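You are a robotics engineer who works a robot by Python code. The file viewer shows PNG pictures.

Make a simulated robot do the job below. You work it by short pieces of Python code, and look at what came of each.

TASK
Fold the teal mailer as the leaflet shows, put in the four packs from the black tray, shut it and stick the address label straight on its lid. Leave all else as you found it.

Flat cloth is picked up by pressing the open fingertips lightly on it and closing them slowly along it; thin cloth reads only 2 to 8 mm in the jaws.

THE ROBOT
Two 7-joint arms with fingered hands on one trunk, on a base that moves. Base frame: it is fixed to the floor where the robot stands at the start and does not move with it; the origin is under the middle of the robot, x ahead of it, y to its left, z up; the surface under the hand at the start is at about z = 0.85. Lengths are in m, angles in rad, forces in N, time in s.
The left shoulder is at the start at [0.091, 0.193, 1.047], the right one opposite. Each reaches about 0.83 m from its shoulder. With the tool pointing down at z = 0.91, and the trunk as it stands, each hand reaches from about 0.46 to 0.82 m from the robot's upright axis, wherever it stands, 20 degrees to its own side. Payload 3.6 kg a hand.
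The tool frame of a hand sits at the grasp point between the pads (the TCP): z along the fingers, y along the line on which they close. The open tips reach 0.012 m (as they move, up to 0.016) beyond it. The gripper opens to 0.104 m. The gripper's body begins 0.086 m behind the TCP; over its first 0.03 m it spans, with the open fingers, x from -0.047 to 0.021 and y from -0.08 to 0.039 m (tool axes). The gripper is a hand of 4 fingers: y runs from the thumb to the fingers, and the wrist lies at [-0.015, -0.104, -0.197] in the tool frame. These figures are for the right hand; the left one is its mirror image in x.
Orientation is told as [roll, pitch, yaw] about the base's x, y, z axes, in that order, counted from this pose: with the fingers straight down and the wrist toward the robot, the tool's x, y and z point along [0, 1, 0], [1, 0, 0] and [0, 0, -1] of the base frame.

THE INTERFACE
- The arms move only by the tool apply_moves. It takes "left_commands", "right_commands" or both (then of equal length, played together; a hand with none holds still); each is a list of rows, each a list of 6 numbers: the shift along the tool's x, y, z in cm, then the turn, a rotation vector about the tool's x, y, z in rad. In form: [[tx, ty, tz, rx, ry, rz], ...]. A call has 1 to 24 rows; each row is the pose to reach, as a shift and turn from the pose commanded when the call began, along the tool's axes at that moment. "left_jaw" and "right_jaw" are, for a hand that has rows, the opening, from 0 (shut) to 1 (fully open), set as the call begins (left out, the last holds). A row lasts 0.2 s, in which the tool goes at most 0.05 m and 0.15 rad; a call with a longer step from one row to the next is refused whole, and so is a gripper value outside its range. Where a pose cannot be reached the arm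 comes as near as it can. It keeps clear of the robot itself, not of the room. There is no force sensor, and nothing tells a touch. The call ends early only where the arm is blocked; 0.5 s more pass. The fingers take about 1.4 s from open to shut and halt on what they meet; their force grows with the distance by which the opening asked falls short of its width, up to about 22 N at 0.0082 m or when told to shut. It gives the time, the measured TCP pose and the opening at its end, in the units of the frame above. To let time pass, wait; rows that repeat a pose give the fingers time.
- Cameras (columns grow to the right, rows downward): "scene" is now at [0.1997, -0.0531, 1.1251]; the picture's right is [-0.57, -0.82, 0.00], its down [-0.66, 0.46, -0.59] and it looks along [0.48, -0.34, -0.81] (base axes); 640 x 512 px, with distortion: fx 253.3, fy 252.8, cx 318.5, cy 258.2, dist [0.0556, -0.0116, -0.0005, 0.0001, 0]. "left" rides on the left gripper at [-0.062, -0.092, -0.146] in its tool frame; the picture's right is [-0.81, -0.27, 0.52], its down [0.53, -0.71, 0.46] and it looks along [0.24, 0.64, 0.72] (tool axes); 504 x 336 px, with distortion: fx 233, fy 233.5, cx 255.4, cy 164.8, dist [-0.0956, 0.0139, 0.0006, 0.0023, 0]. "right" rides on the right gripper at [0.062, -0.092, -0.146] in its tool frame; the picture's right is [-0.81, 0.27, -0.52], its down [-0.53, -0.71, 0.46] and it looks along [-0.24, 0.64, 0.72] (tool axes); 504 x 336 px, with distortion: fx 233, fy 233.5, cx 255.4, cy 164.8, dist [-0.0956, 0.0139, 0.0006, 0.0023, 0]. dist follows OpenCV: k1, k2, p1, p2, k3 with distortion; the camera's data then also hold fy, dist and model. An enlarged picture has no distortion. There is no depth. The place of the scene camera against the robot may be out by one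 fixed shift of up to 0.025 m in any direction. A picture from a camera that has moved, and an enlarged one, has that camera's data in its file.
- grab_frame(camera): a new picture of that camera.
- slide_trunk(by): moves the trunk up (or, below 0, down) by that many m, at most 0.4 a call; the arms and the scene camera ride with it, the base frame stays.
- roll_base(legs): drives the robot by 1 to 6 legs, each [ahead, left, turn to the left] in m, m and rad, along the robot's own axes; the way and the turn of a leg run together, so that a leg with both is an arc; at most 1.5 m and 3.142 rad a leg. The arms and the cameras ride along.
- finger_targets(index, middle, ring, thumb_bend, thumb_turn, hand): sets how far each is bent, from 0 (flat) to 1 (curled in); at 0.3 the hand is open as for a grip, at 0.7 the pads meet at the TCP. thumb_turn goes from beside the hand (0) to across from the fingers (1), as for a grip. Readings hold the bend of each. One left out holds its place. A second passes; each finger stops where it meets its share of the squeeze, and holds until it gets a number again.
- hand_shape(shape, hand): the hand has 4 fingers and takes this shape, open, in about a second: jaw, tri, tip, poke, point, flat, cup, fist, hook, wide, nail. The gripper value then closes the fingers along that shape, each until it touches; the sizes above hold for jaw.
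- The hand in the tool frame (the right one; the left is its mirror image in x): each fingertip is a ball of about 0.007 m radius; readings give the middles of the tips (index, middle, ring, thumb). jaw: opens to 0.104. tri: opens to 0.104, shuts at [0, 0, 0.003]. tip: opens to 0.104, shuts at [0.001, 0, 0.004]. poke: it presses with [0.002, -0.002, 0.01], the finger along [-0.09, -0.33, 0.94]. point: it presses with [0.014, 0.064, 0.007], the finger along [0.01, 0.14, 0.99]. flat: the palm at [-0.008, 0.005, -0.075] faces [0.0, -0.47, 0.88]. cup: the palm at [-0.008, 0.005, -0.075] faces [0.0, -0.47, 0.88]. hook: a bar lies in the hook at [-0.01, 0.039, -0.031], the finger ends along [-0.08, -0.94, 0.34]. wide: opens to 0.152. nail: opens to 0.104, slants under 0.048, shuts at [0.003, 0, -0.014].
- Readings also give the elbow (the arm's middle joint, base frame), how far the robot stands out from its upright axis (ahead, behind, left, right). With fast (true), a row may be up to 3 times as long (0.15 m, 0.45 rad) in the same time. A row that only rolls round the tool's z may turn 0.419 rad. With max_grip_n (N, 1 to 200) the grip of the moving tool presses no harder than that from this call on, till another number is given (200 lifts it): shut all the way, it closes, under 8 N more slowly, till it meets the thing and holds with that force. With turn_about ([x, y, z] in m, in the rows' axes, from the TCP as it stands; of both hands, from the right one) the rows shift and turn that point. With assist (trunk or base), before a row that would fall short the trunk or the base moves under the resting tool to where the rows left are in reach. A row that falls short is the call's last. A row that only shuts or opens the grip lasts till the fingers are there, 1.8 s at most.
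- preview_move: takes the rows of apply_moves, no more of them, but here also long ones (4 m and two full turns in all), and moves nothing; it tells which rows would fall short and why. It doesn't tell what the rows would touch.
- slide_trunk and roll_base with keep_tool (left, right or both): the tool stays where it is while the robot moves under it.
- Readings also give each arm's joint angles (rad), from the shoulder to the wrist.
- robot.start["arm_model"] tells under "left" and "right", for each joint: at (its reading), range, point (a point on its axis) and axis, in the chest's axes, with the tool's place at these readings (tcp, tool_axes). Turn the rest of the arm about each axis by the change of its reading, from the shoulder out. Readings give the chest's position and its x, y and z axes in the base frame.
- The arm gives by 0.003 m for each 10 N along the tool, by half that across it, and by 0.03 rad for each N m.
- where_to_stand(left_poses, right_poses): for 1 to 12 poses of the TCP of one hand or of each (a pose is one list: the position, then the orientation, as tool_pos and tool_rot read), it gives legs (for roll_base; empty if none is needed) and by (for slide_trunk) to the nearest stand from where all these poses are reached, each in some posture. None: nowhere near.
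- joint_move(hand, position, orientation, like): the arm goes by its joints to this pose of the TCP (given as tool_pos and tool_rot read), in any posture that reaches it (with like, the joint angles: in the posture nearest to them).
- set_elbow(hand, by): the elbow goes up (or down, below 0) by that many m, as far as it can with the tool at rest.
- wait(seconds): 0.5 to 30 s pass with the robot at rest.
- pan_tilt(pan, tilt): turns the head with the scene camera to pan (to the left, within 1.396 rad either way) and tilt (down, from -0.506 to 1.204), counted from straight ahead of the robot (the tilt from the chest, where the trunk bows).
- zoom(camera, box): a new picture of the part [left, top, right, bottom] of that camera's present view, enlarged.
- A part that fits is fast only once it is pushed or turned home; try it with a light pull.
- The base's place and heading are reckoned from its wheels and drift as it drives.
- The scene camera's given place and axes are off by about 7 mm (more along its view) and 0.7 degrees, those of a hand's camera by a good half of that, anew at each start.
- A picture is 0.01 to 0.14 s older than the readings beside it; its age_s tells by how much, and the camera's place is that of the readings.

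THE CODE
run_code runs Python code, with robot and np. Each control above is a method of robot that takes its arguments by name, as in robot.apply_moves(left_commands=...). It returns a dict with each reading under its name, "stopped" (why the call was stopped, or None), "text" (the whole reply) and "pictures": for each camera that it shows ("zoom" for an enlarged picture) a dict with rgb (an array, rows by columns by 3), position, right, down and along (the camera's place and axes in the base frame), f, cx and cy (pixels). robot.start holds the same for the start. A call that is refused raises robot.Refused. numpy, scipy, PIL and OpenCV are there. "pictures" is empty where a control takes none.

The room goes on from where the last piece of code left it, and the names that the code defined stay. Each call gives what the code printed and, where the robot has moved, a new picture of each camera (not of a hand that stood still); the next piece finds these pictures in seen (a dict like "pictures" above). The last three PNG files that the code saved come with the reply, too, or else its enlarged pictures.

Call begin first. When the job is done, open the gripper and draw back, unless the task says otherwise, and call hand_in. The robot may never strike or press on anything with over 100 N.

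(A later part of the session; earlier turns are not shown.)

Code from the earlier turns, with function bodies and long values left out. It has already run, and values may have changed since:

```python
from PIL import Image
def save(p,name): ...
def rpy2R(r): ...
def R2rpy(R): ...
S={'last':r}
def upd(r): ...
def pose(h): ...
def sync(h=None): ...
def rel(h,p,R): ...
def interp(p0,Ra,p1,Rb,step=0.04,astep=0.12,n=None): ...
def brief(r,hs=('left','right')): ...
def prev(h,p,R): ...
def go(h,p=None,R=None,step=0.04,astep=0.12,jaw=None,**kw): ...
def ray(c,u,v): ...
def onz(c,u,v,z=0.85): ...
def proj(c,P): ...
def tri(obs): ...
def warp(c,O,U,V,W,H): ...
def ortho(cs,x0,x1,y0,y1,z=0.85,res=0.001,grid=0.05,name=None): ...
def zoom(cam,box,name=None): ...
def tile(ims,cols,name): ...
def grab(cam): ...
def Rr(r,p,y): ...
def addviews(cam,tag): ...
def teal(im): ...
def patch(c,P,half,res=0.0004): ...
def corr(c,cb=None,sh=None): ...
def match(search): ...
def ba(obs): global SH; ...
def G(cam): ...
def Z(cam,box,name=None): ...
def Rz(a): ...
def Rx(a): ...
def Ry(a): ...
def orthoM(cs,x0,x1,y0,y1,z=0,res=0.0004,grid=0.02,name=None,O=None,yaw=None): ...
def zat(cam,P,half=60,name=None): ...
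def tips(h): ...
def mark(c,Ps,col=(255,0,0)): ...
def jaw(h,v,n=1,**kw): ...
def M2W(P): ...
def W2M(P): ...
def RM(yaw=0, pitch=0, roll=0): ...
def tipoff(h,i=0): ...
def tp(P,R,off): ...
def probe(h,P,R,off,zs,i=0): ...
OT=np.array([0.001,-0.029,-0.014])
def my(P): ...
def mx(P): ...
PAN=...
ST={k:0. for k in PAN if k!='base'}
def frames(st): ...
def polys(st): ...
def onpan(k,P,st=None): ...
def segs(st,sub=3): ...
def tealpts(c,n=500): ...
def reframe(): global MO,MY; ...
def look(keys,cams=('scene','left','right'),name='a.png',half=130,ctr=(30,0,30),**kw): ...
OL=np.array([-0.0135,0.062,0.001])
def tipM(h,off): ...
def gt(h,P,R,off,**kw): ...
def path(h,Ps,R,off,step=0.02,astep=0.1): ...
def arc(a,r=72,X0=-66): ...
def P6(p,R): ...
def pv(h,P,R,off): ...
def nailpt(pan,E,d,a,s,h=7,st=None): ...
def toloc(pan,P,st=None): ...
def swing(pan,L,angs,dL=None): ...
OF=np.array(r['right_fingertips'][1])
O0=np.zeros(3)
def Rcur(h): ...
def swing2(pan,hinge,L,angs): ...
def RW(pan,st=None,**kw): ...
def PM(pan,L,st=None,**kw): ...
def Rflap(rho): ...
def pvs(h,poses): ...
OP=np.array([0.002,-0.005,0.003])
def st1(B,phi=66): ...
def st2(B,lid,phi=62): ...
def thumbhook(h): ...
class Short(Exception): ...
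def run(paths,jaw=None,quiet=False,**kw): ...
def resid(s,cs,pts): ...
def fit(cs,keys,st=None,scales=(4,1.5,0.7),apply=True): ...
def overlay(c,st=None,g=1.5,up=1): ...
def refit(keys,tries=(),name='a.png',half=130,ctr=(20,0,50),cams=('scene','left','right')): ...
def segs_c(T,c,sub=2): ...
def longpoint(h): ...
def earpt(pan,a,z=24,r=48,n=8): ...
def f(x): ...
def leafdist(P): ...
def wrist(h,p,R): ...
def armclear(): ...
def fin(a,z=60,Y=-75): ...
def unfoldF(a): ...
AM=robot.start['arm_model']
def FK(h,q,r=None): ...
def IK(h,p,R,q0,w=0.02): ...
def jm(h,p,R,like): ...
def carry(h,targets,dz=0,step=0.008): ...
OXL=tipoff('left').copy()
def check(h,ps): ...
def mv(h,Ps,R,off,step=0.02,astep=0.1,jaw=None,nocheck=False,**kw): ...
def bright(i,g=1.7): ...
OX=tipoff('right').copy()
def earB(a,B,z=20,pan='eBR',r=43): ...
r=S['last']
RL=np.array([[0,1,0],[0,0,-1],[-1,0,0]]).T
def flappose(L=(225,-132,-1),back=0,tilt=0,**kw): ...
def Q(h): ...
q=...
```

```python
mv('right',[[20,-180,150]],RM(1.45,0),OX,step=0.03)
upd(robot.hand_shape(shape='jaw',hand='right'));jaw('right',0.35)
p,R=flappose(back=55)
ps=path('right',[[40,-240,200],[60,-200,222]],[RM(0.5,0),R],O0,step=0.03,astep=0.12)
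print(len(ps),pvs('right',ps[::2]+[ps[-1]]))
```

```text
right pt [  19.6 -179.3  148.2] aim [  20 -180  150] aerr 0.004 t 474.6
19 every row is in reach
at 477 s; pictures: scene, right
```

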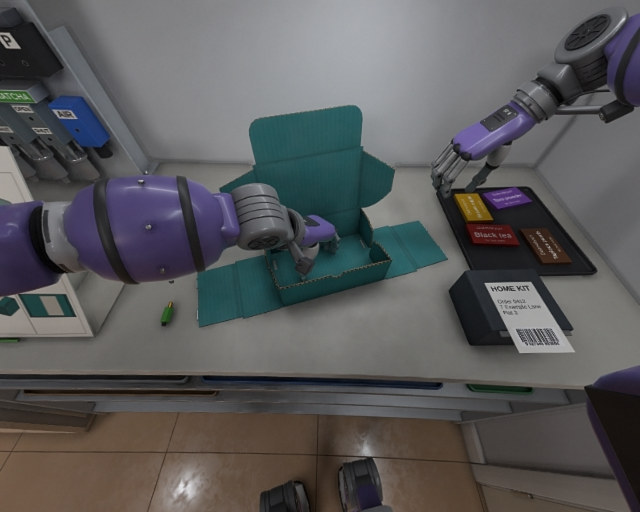

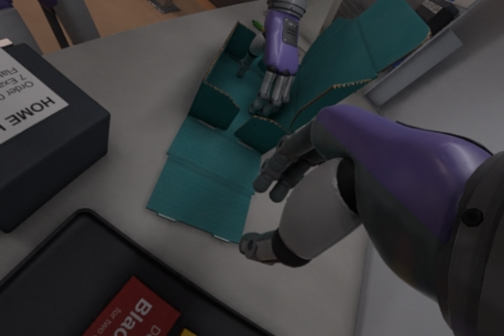

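```python
run({'right':ps})
p,R=flappose(back=55)
mv('right',[W2M(p)],R,O0)
print(Q('right'),S['last']['right_elbow'])
refit([],name='a.png',ctr=(40,-60,100))
```

```text
right at [  57.5 -200.5  221.6]
right pt [  75.  -120.2  215. ] aim [  75.2 -121.2  215.1] aerr 0.006 t 483.2
[-0.504  2.555  0.874  1.719  1.532 -1.382  1.703] [0.3779, -0.3499, 1.356]
at 483 s; pictures: scene, right, a.png
```

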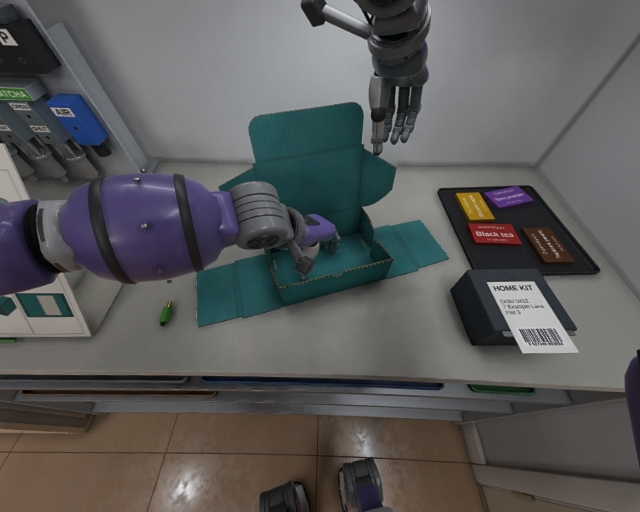

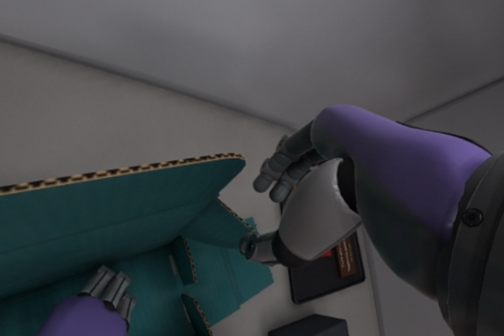

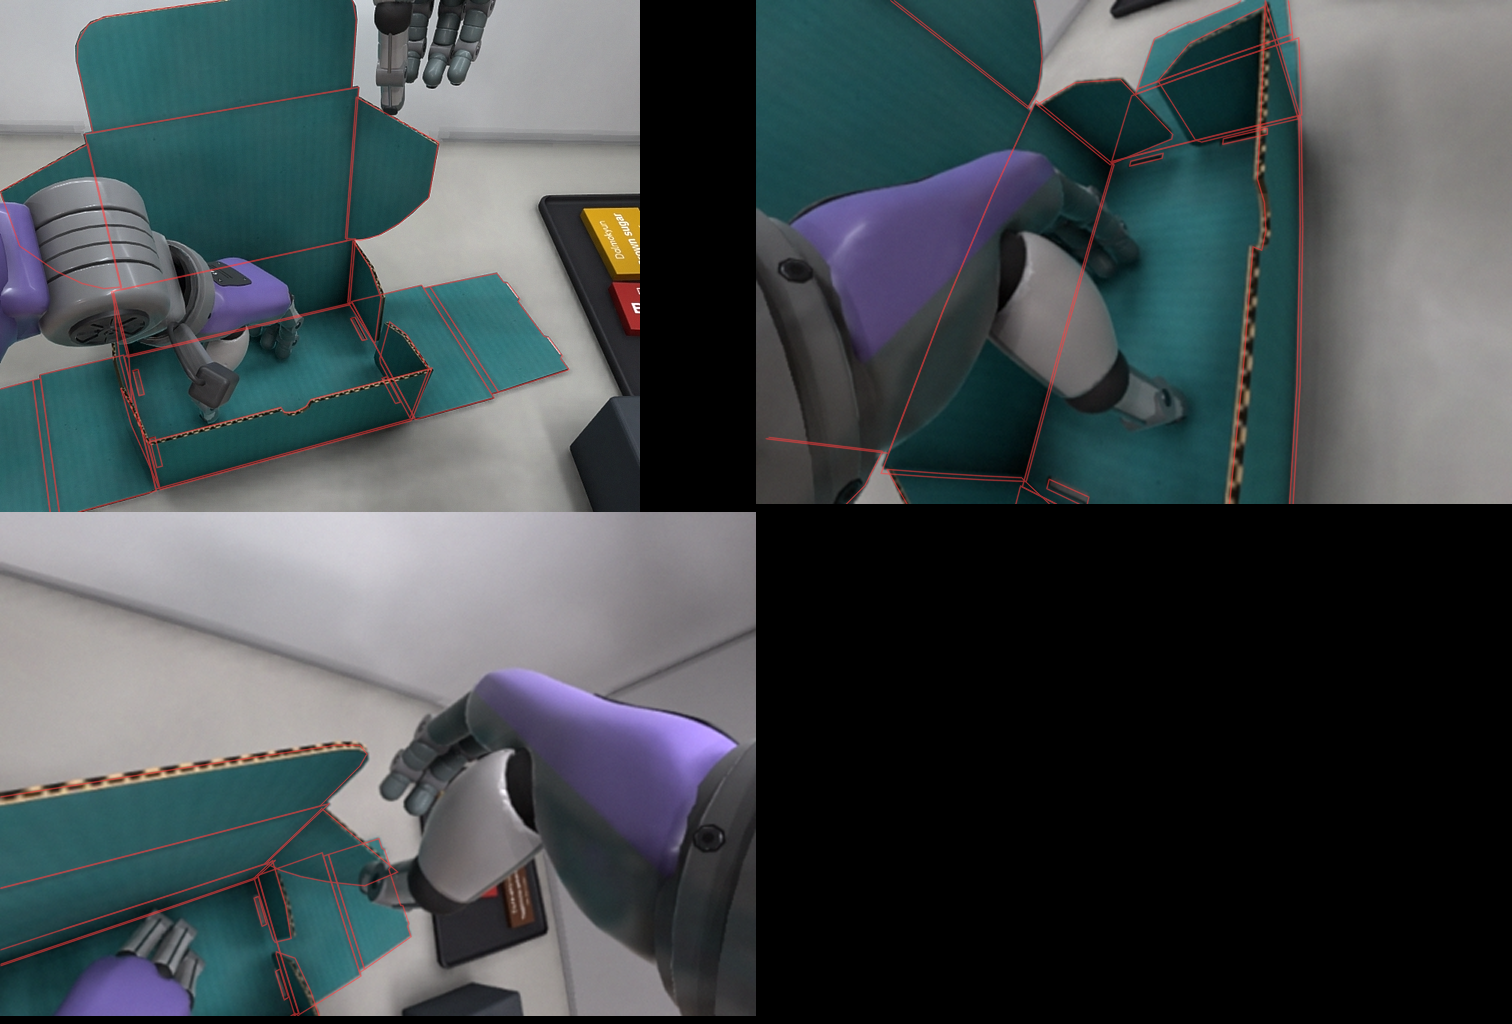

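```python
p,R=flappose()
mv('right',[W2M(p)],R,O0,step=0.015)
jaw('right',0.1);r=jaw('right',0.0,max_grip_n=200);print(r['right_finger_gap'],r['right_fingertips'])
def flappath(targets,n):
    out=[];cur={k:ST[k] for k in targets[0]}
    for t in targets:
        for s in np.arange(1,n+1)/n:
            out.append(flappose(**{k:cur[k]+(t[k]-cur[k])*s for k in t}))
        cur=t
    return out
ps=flappath([dict(B=89,lid=-10,dR=10)],10)
check('right',ps);run({'right':ps})
ST.update(B=89,lid=-10,dR=10)
refit(['x','y','yaw','B','lid','dR'],name='a.png',ctr=(40,-60,100))
```

```text
right pt [  66.  -121.6  160.8] aim [  66.4 -121.2  160.8] aerr 0.006 t 484.5
0.006 [[0.0064, 0.0071, 0.0028], [-0.0098, 0.0063, 0.002], [-0.0277, 0.0071, -0.0005], [0.0009, -0.0048, 0.0011]]
right at [  78.3 -132.6  159.1]
x=553.3(0.1) y=-96.2(0.1) yaw=3.1(0.1) B=82.4(0.4) lid=-0.6(0.5) dR=16.2(0.6) inl 0.49
at 489 s; pictures: scene, right, a.png
```

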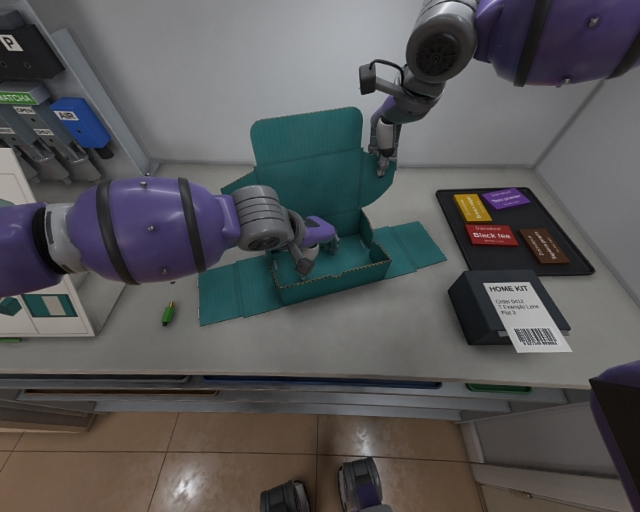

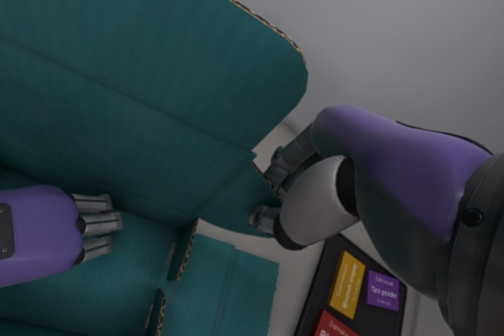

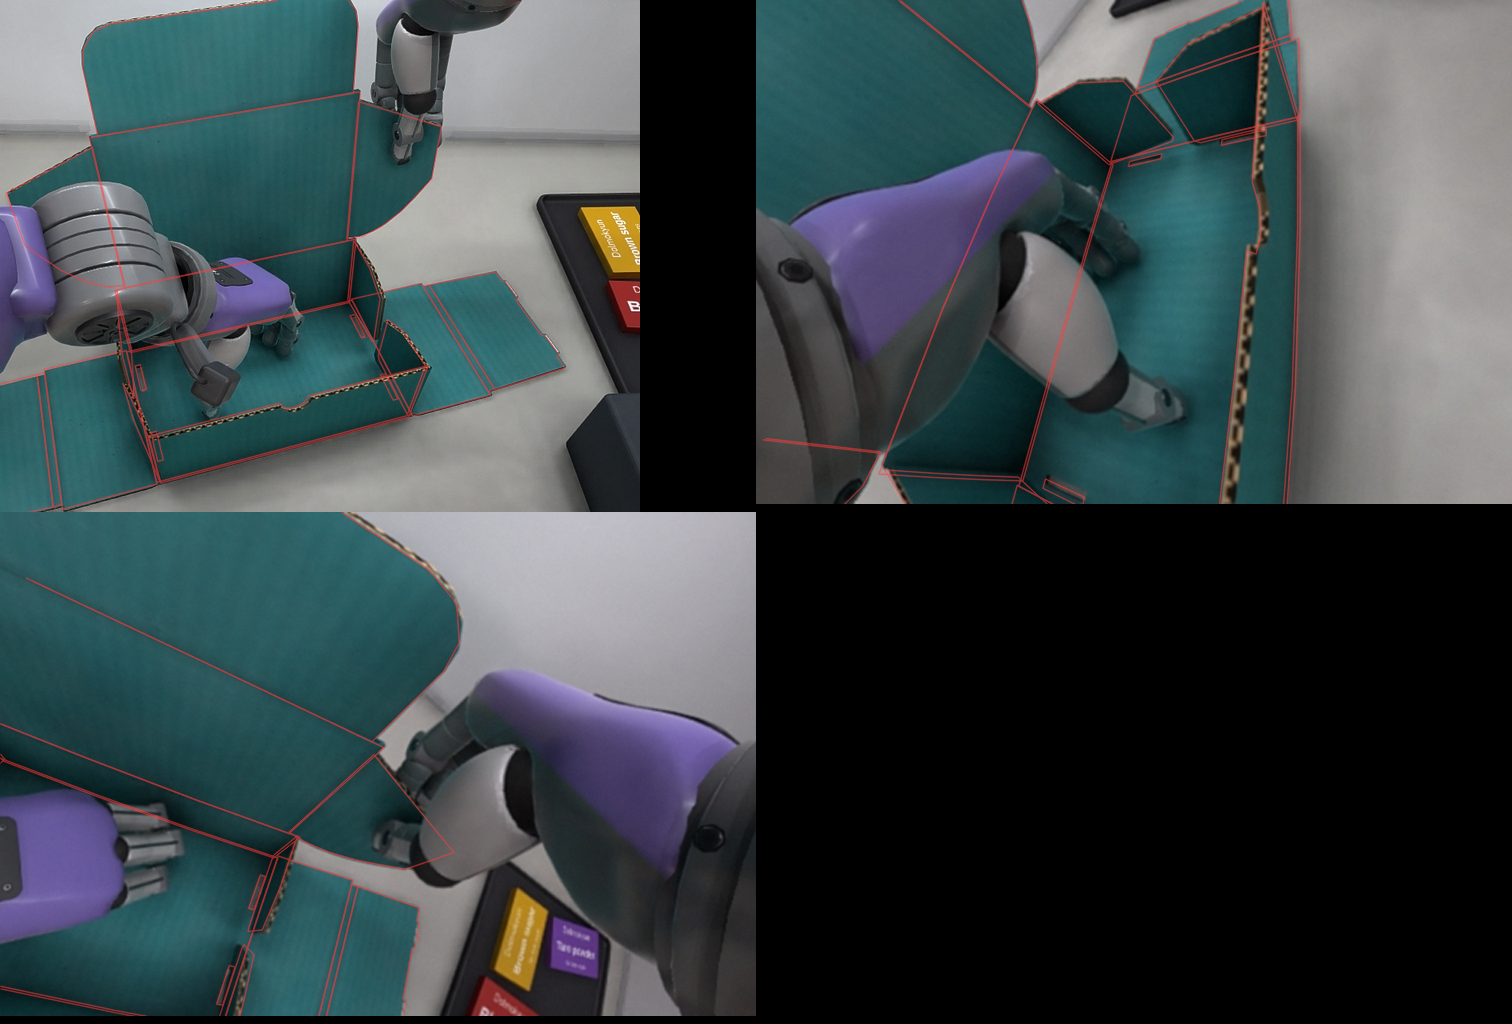

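```python
reframe()
ST0=dict(ST)
ST.update(B=89,lid=-10,dR=10)
ps=flappath([dict(B=86,lid=-4,dR=-32)],12)
check('right',ps);run({'right':ps})
ST.update(B=84,lid=0,dR=-25)
refit(['x','y','yaw','B','lid','dR'],name='a.png',ctr=(40,-60,100))
```

```text
right at [ 102.4 -128.8  154.5]
x=553.2(0.1) y=-97.1(0.1) yaw=3.4(0.0) B=82.5(0.2) lid=-1.7(0.4) dR=-22.5(0.5) inl 0.44
at 492 s; pictures: scene, right, a.png
```

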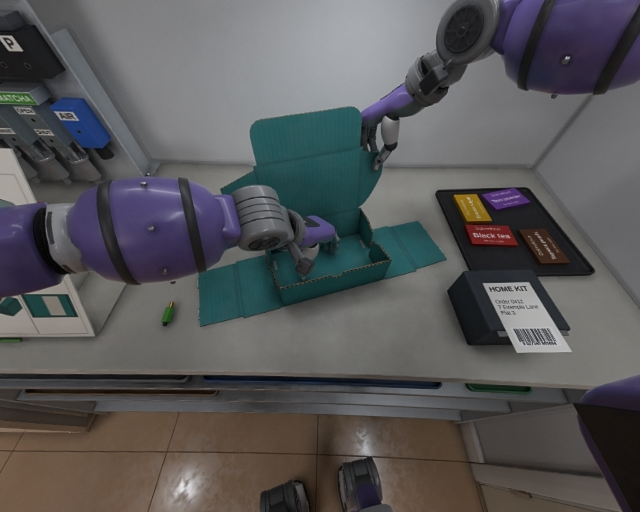

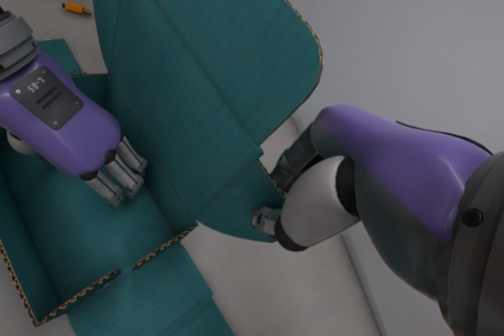

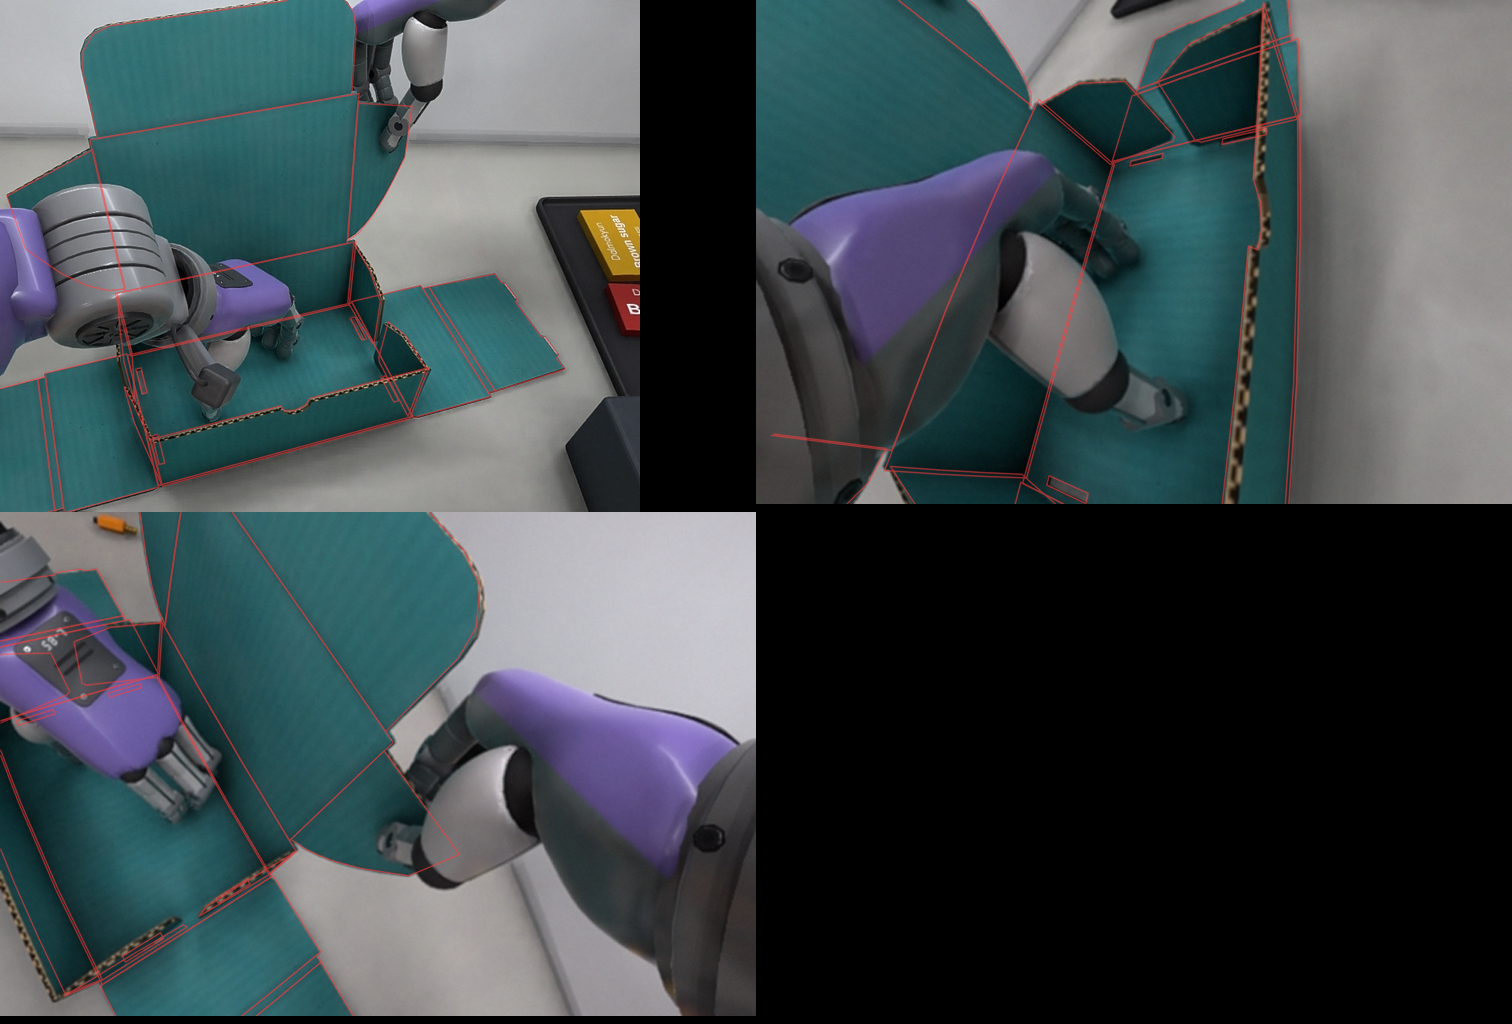

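```python
reframe()
ST.update(B=86,lid=-4,dR=-32)
ps=flappath([dict(B=90.5,lid=0,dR=-8)],8)
check('right',ps);run({'right':ps})
jaw('right',0.3)
p,R=flappose(back=55,B=90,lid=0,dR=-8)
mv('right',[W2M(p),W2M(p)+[0,-70,0]],R,O0,step=0.02)
ST.update(B=88,lid=0,dR=-6)
refit(['x','y','yaw','B','lid','dR','F'],name='a.png',ctr=(40,-60,100));reframe()
```

```text
right at [  70.7 -132.1  159.4]
right pt [  70.4 -201.7  213.4] aim [  70.9 -201.7  213.8] aerr 0.010 t 498.0
x=553.5(0.1) y=-97.1(0.1) yaw=3.6(0.0) B=86.3(0.1) lid=2.1(0.2) dR=0.7(0.4) F=90.6(0.1) inl 0.49
at 498 s; pictures: scene, right, a.png
```

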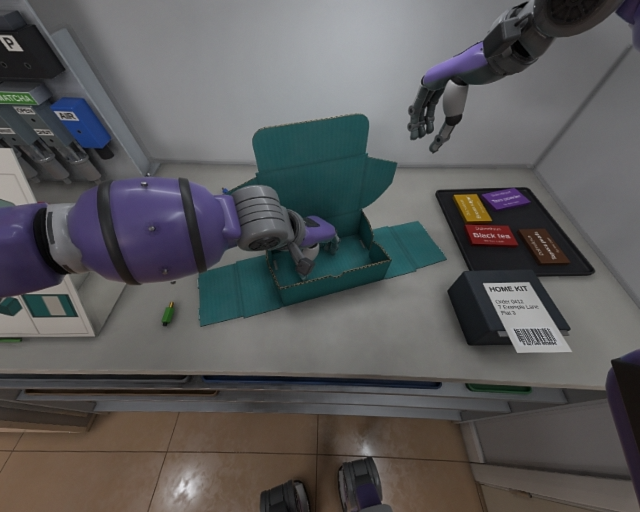

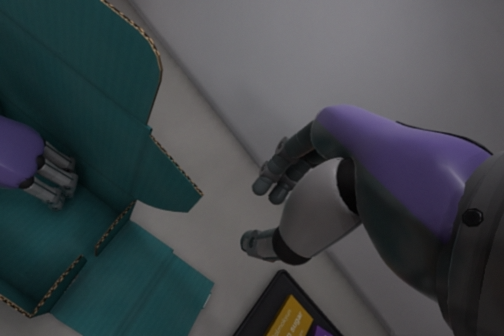

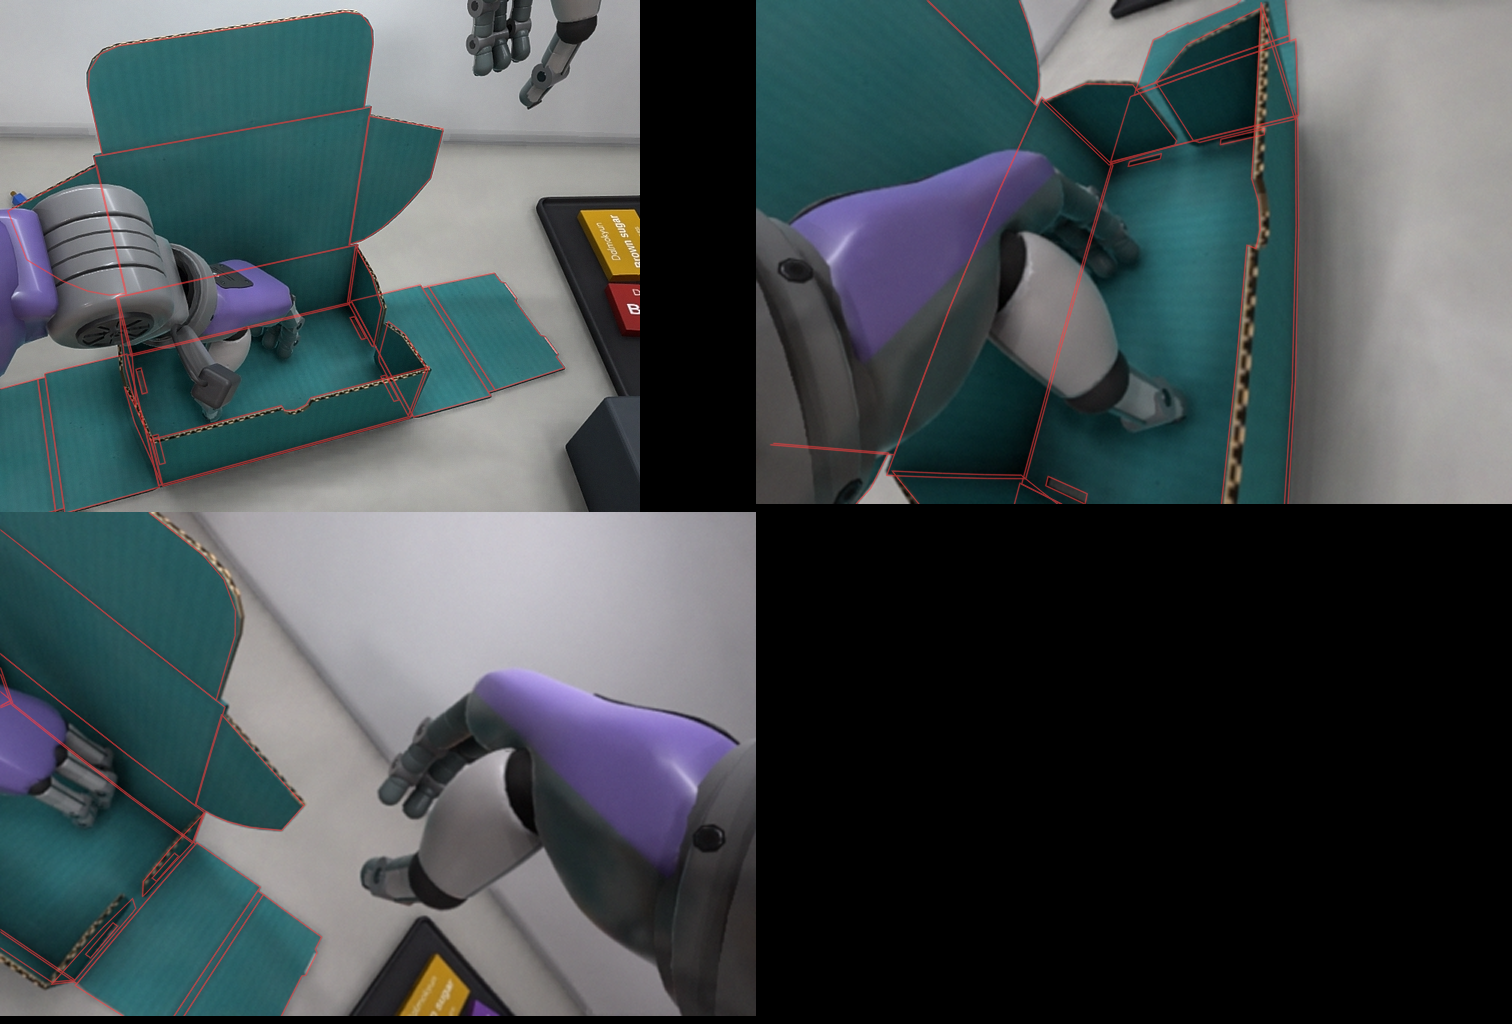

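```python
RHl=RM(-1.0,0.03)
mv('left',[tipM('left',O0)*[1,1,0]+[0,0,26]],RHl,O0)
jaw('left',0.3)
mv('left',[[-4,42,26],[-4,42,7]],RHl,O0,step=0.012);armclear()
Rn=RM(1.45,0)
mv('right',[[10,-245,120]],Rn,O0,step=0.03)
thumbhook('right')
mv('right',[[0,-272,20]],Rn,OT,step=0.025)
print(Q('right'),S['last']['right_elbow'])
refit(['x','y','yaw'],name='a.png',ctr=(0,-120,40));reframe()
```

```text
left pt [ 4.  16.1 27.5] aim [ 3.6 16.7 26. ] aerr 0.006 t 498.6
left pt [-3.1 39.7 15.7] aim [-4 42  7] aerr 0.016 t 501.6
left forearm axis to leaflet 0.189 wrist [0.501 0.033 1.065] elbow [0.4288 0.3066 1.1324] | right elbow [0.281, -0.4698, 1.2787]
right pt [  10.  -245.6  119.3] aim [  10 -245  120] aerr 0.010 t 504.9
[[0.0057, -0.0054, -0.0333], [-0.009, -0.0035, -0.0475], [-0.0248, -0.007, -0.0545], [0.0007, -0.0302, -0.0158]]
right pt [  -1.  -271.1   18.6] aim [   0 -272   20] aerr 0.008 t 511.3
[-1.178  2.119  1.002  1.196  2.564 -1.047 -1.805] [0.3336, -0.444, 1.1972]
x=552.5(0.1) y=-98.1(0.1) yaw=3.7(0.0) inl 0.48
at 511 s; pictures: scene, right, left, a.png
```

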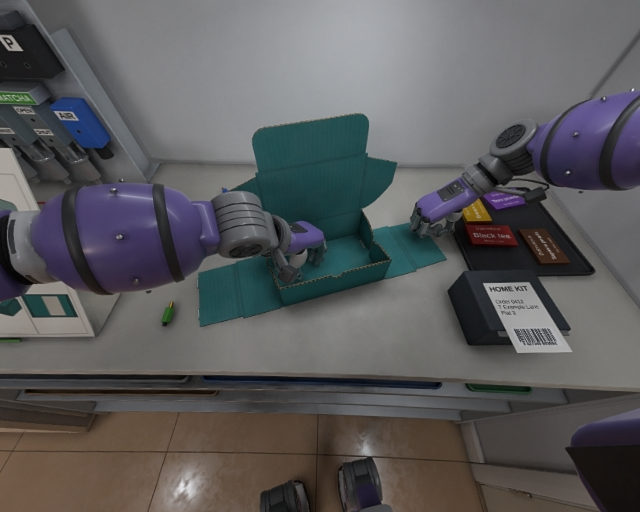

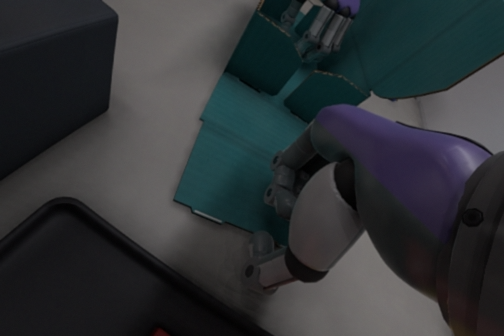

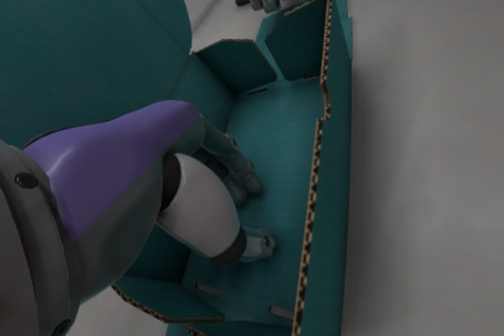

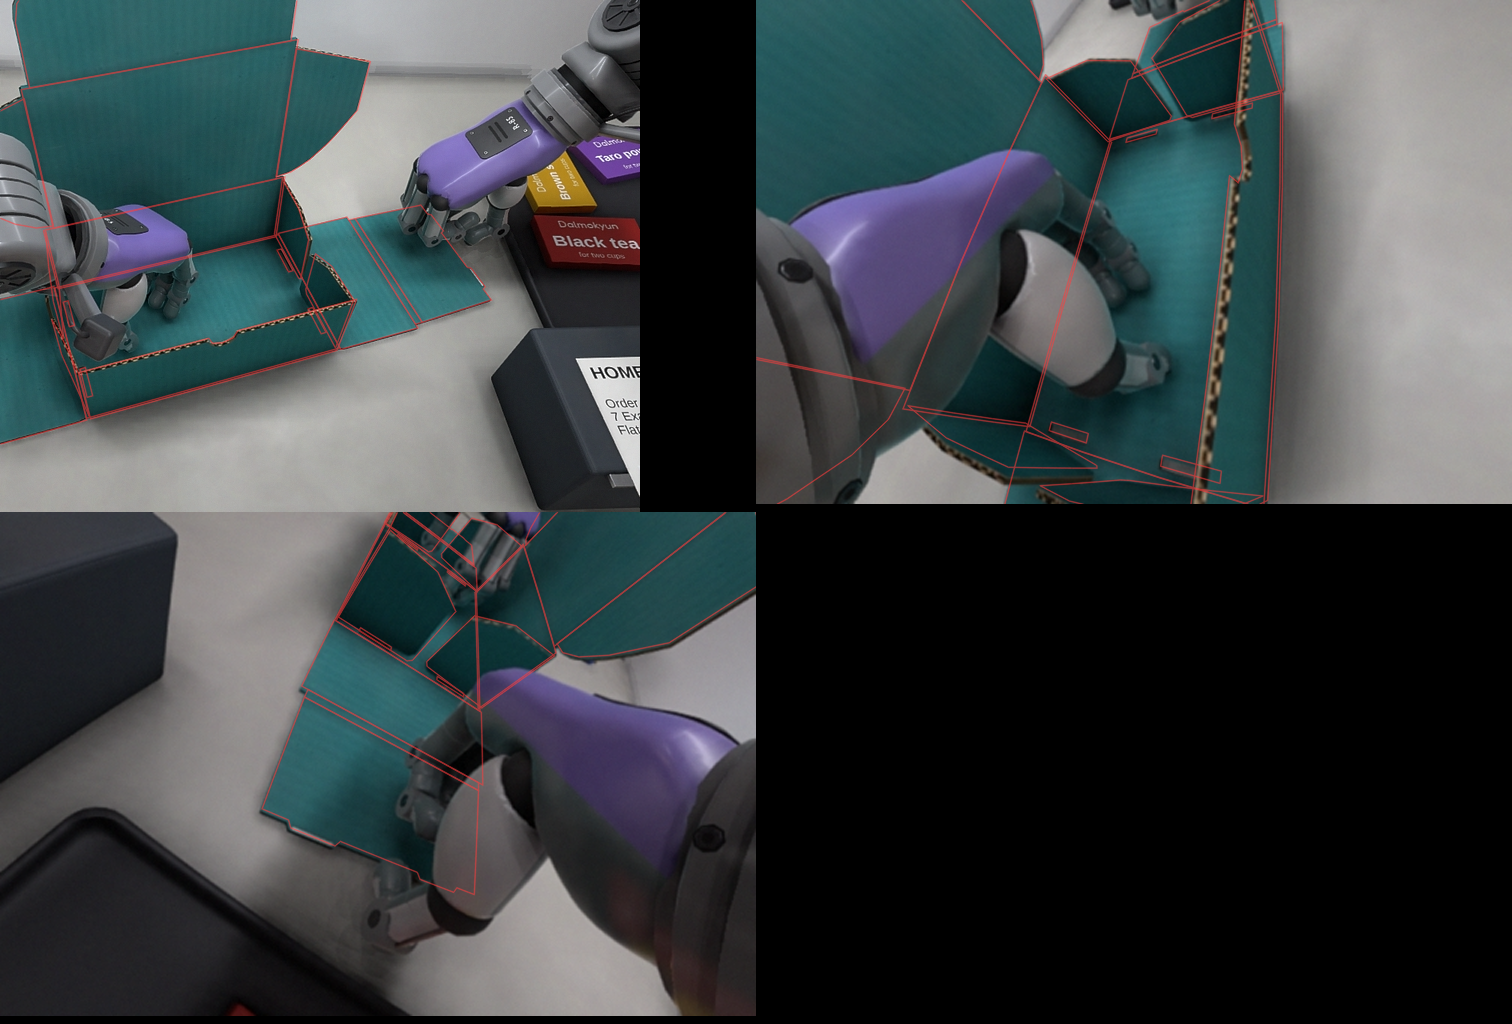

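```python
Rn=RM(1.45,0)
mv('right',[[0,-269,2.5]],Rn,OT,step=0.008)
mv('right',[[0,-254.5,2.5]],Rn,OT,step=0.003)
mv('right',[[0,-254.5,7],[0,-254,12],[0,-253,18]],Rn,OT,step=0.005)
ST.update(sR=5)
refit(['x','y','yaw','sR'],[{'sR':[-5,0,3]}],name='a.png',ctr=(0,-160,30),half=90)
```

```text
right pt [  -0.2 -268.9    7.1] aim [   0.  -269.     2.5] aerr 0.006 t 512.4
right pt [   1.1 -257.6    8. ] aim [   0.  -254.5    2.5] aerr 0.008 t 513.9
right pt [   0.1 -254.6   17.9] aim [   0 -253   18] aerr 0.006 t 515.4
x=551.8(0.1) y=-92.2(0.1) yaw=3.3(0.0) sR=2.4(0.2) inl 0.44
at 515 s; pictures: scene, right, a.png
```

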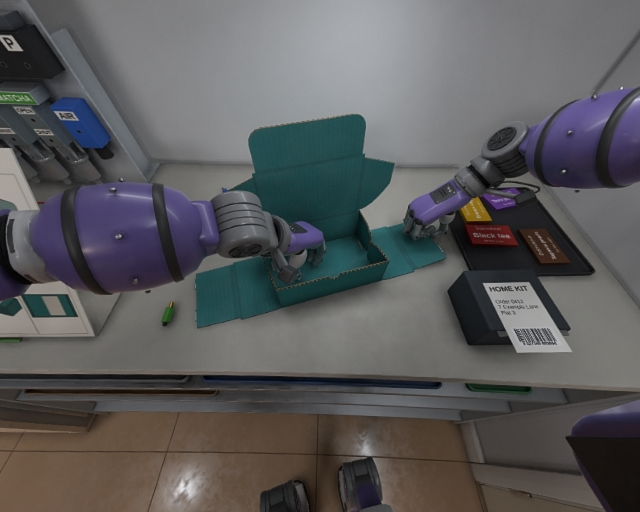

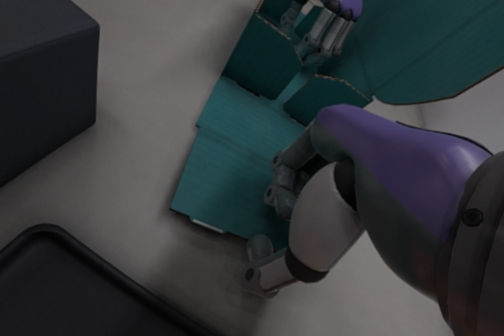

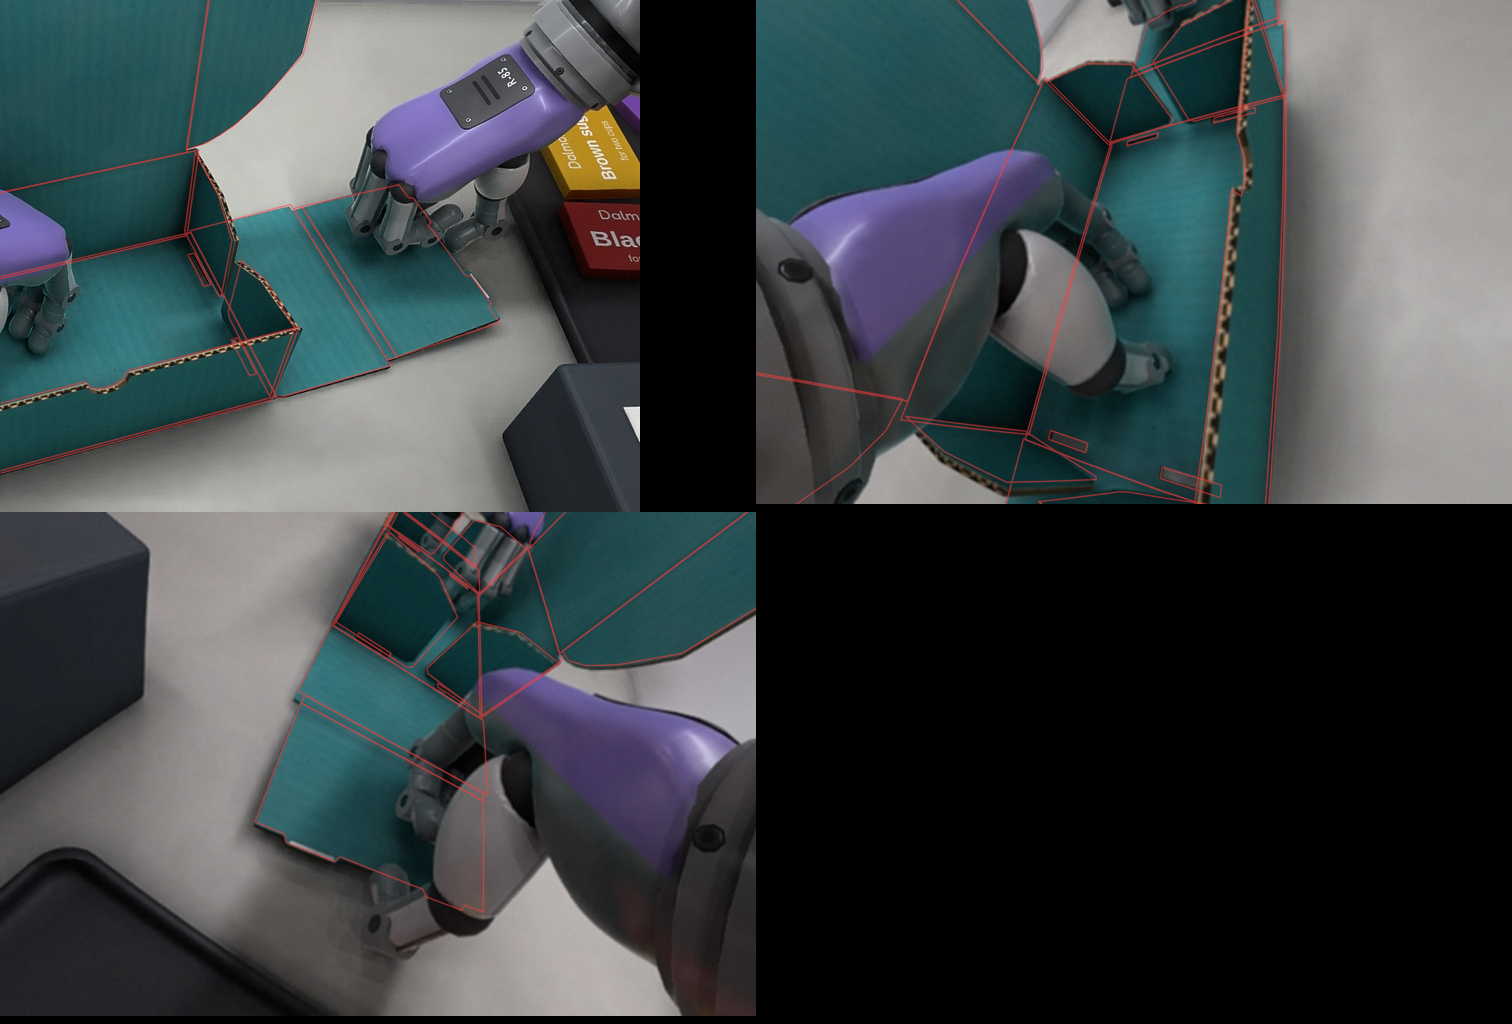

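```python
reframe()
refit(['x','y','yaw','sR','iR'],name=None,ctr=(0,-160,30),half=90);reframe()
E=onpan('iR',[0,-257.5,-1]);print('edge',E.round(1),'thumb',tipM('right',OT).round(1),W2M(tips('right')).round(1))
c1=zat('right',M2W(E),50);c2=zat('scene',M2W(E),50)
tile([bright(c1,2),bright(c2,1.5)],2,'a.png')
```

```text
x=551.8(0.1) y=-92.3(0.1) yaw=3.3(0.0) sR=1.8(0.5) iR=1.8(1.1) inl 0.44
edge [   0.  -257.3    6.7] thumb [   2.3 -258.8   18. ] [[   0.2 -245.6   46.9]
 [  15.2 -236.4   51.6]
 [  30.5 -241.7   58.6]
 [   2.8 -262.8   17. ]]
at 515 s; pictures: a.png
```

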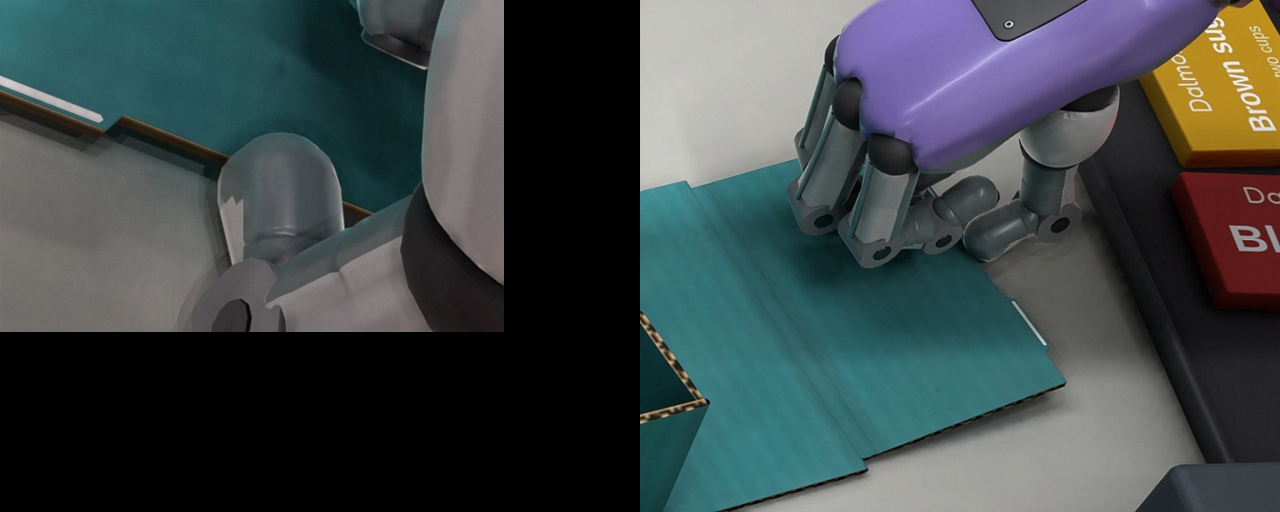

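```python
def sidept(sd,s,phi,L=70.5,n=0,X=0):
    sg=-1 if sd=='R' else 1
    return PM('i'+sd,[X,sg*(187+L),-1+n],**{'s'+sd:s,'p'+sd:phi/2,'i'+sd:phi/2})
Rn=RM(1.45,0)
offs=tipM('right',OT)-onpan('iR',[0,-257.5,-1]);offs[0]=0;print(offs)
Ps=[sidept('R',s,f)+offs+[1,0.5,0] for s,f in [(3,8),(6,15),(10,22),(17,32),(25,40)]]
print(np.round(Ps,1))
mv('right',Ps,Rn,OT,step=0.008)
ST.update(sR=25,pR=20,iR=20)
refit(['x','y','yaw','sR','iR'],name='a.png',ctr=(0,-160,50),half=100)
```

```text
[ 0.     -1.4979 11.261 ]
[[   1.  -257.1   29.1]
 [   1.  -253.2   45.5]
 [   1.  -246.3   63.4]
 [   1.  -230.    89. ]
 [   1.  -209.1  110.2]]
right pt [  -0.6 -207.1  110.2] aim [   1.  -209.1  110.2] aerr 0.004 t 519.1
x=551.2(0.1) y=-93.3(0.2) yaw=3.7(0.1) sR=24.9(0.1) iR=15.9(0.7) inl 0.34
at 519 s; pictures: scene, right, a.png
```

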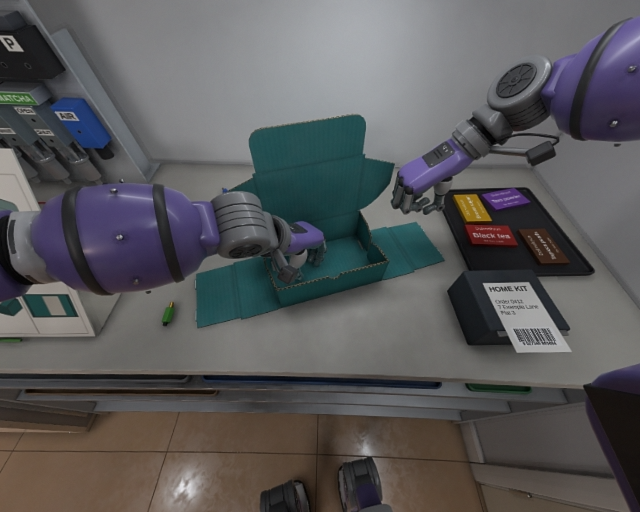

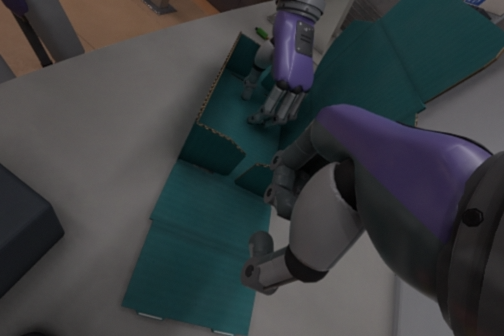

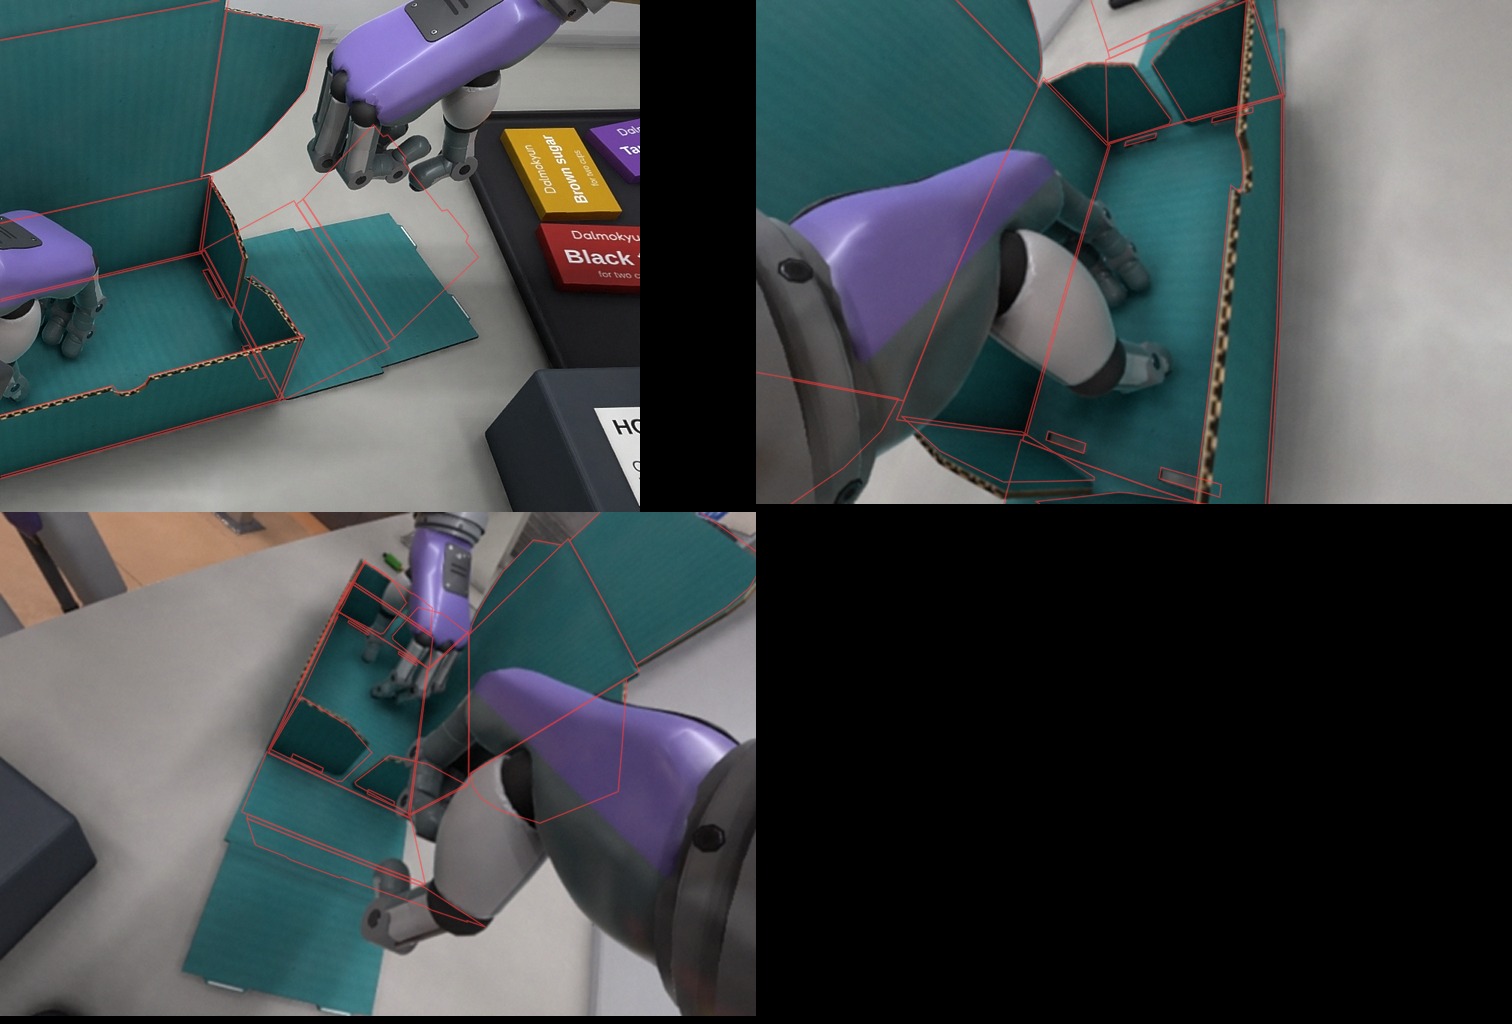

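```python
ST.update(sR=0,pR=0,iR=0)
refit(['x','y','yaw','sR','iR'],name=None,ctr=(0,-160,30),half=100);reframe()
c2=zat('scene',tips('right')[3],28);c1=zat('right',tips('right')[3],40)
print(proj(c2,tips('right')[3]),c2['position'],c2['f'],tips('right')[3])
tile([bright(c2,1.6),bright(c1,2)],2,'a.png')
```

```text
x=550.8(0.1) y=-92.6(0.1) yaw=3.4(0.0) sR=2.0(0.5) iR=-5.6(1.1) inl 0.43
[[329.1627 261.0453]] [ 0.2576 -0.0119  1.302 ] 2895.4 [ 0.5628 -0.2998  0.9617]
at 519 s; pictures: a.png
```

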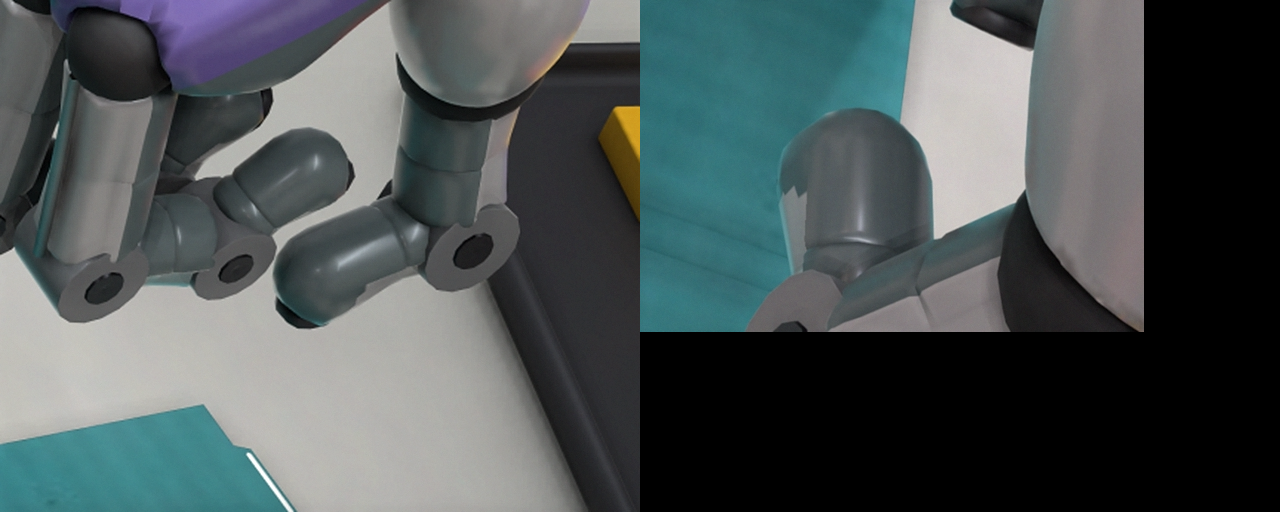

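```python
ST.update(sR=0,pR=0,iR=0)
upd(robot.finger_targets(index=0.98,hand='right'))
Rn=RM(1.45,0)
mv('right',[[0,-272,40],[0,-272,15]],Rn,OT,step=0.025)
mv('right',[[0,-269,2.5]],Rn,OT,step=0.008)
mv('right',[[0,-256,2.5]],Rn,OT,step=0.003)
mv('right',[[0,-256,7],[0,-255.5,12]],Rn,OT,step=0.005)
refit(['x','y','yaw'],name=None,ctr=(0,-160,30),half=100);reframe()
print('aim',tipM('right',OT).round(1),'thumb',W2M(tips('right'))[3].round(1))
def nailpt(sd,a,c,s=0):
    sg=-1 if sd=='R' else 1;t=np.radians(a+s)
    return sidept(sd,s,a)+np.array([0,sg*(3.8-c*np.cos(t)),8.1-c*np.sin(t)])
print([nailpt('R',a,3).round(1) for a in (0,5,10,20)])
```

```text
right pt [   0.7 -270.2   13.6] aim [   0 -272   15] aerr 0.004 t 522.1
right pt [  -0.2 -268.8    6.5] aim [   0.  -269.     2.5] aerr 0.009 t 523.0
right pt [  -0.2 -258.5    7.1] aim [   0.  -256.     2.5] aerr 0.011 t 524.5
right pt [  -2.  -255.6    9.4] aim [   0.  -255.5   12. ] aerr 0.006 t 525.6
x=550.3(0.1) y=-88.9(0.1) yaw=3.3(0.0) inl 0.44
aim [   0.8 -259.2   12. ] thumb [  -0.7 -262.5    9.6]
[array([  -0. , -258.3,    7.9]), array([  -0. , -258. ,   14.1]), array([   0. , -257.2,   20.2]), array([   0. , -254.1,   32.2])]
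at 526 s; pictures: scene, right, 1022_zoom.png
```

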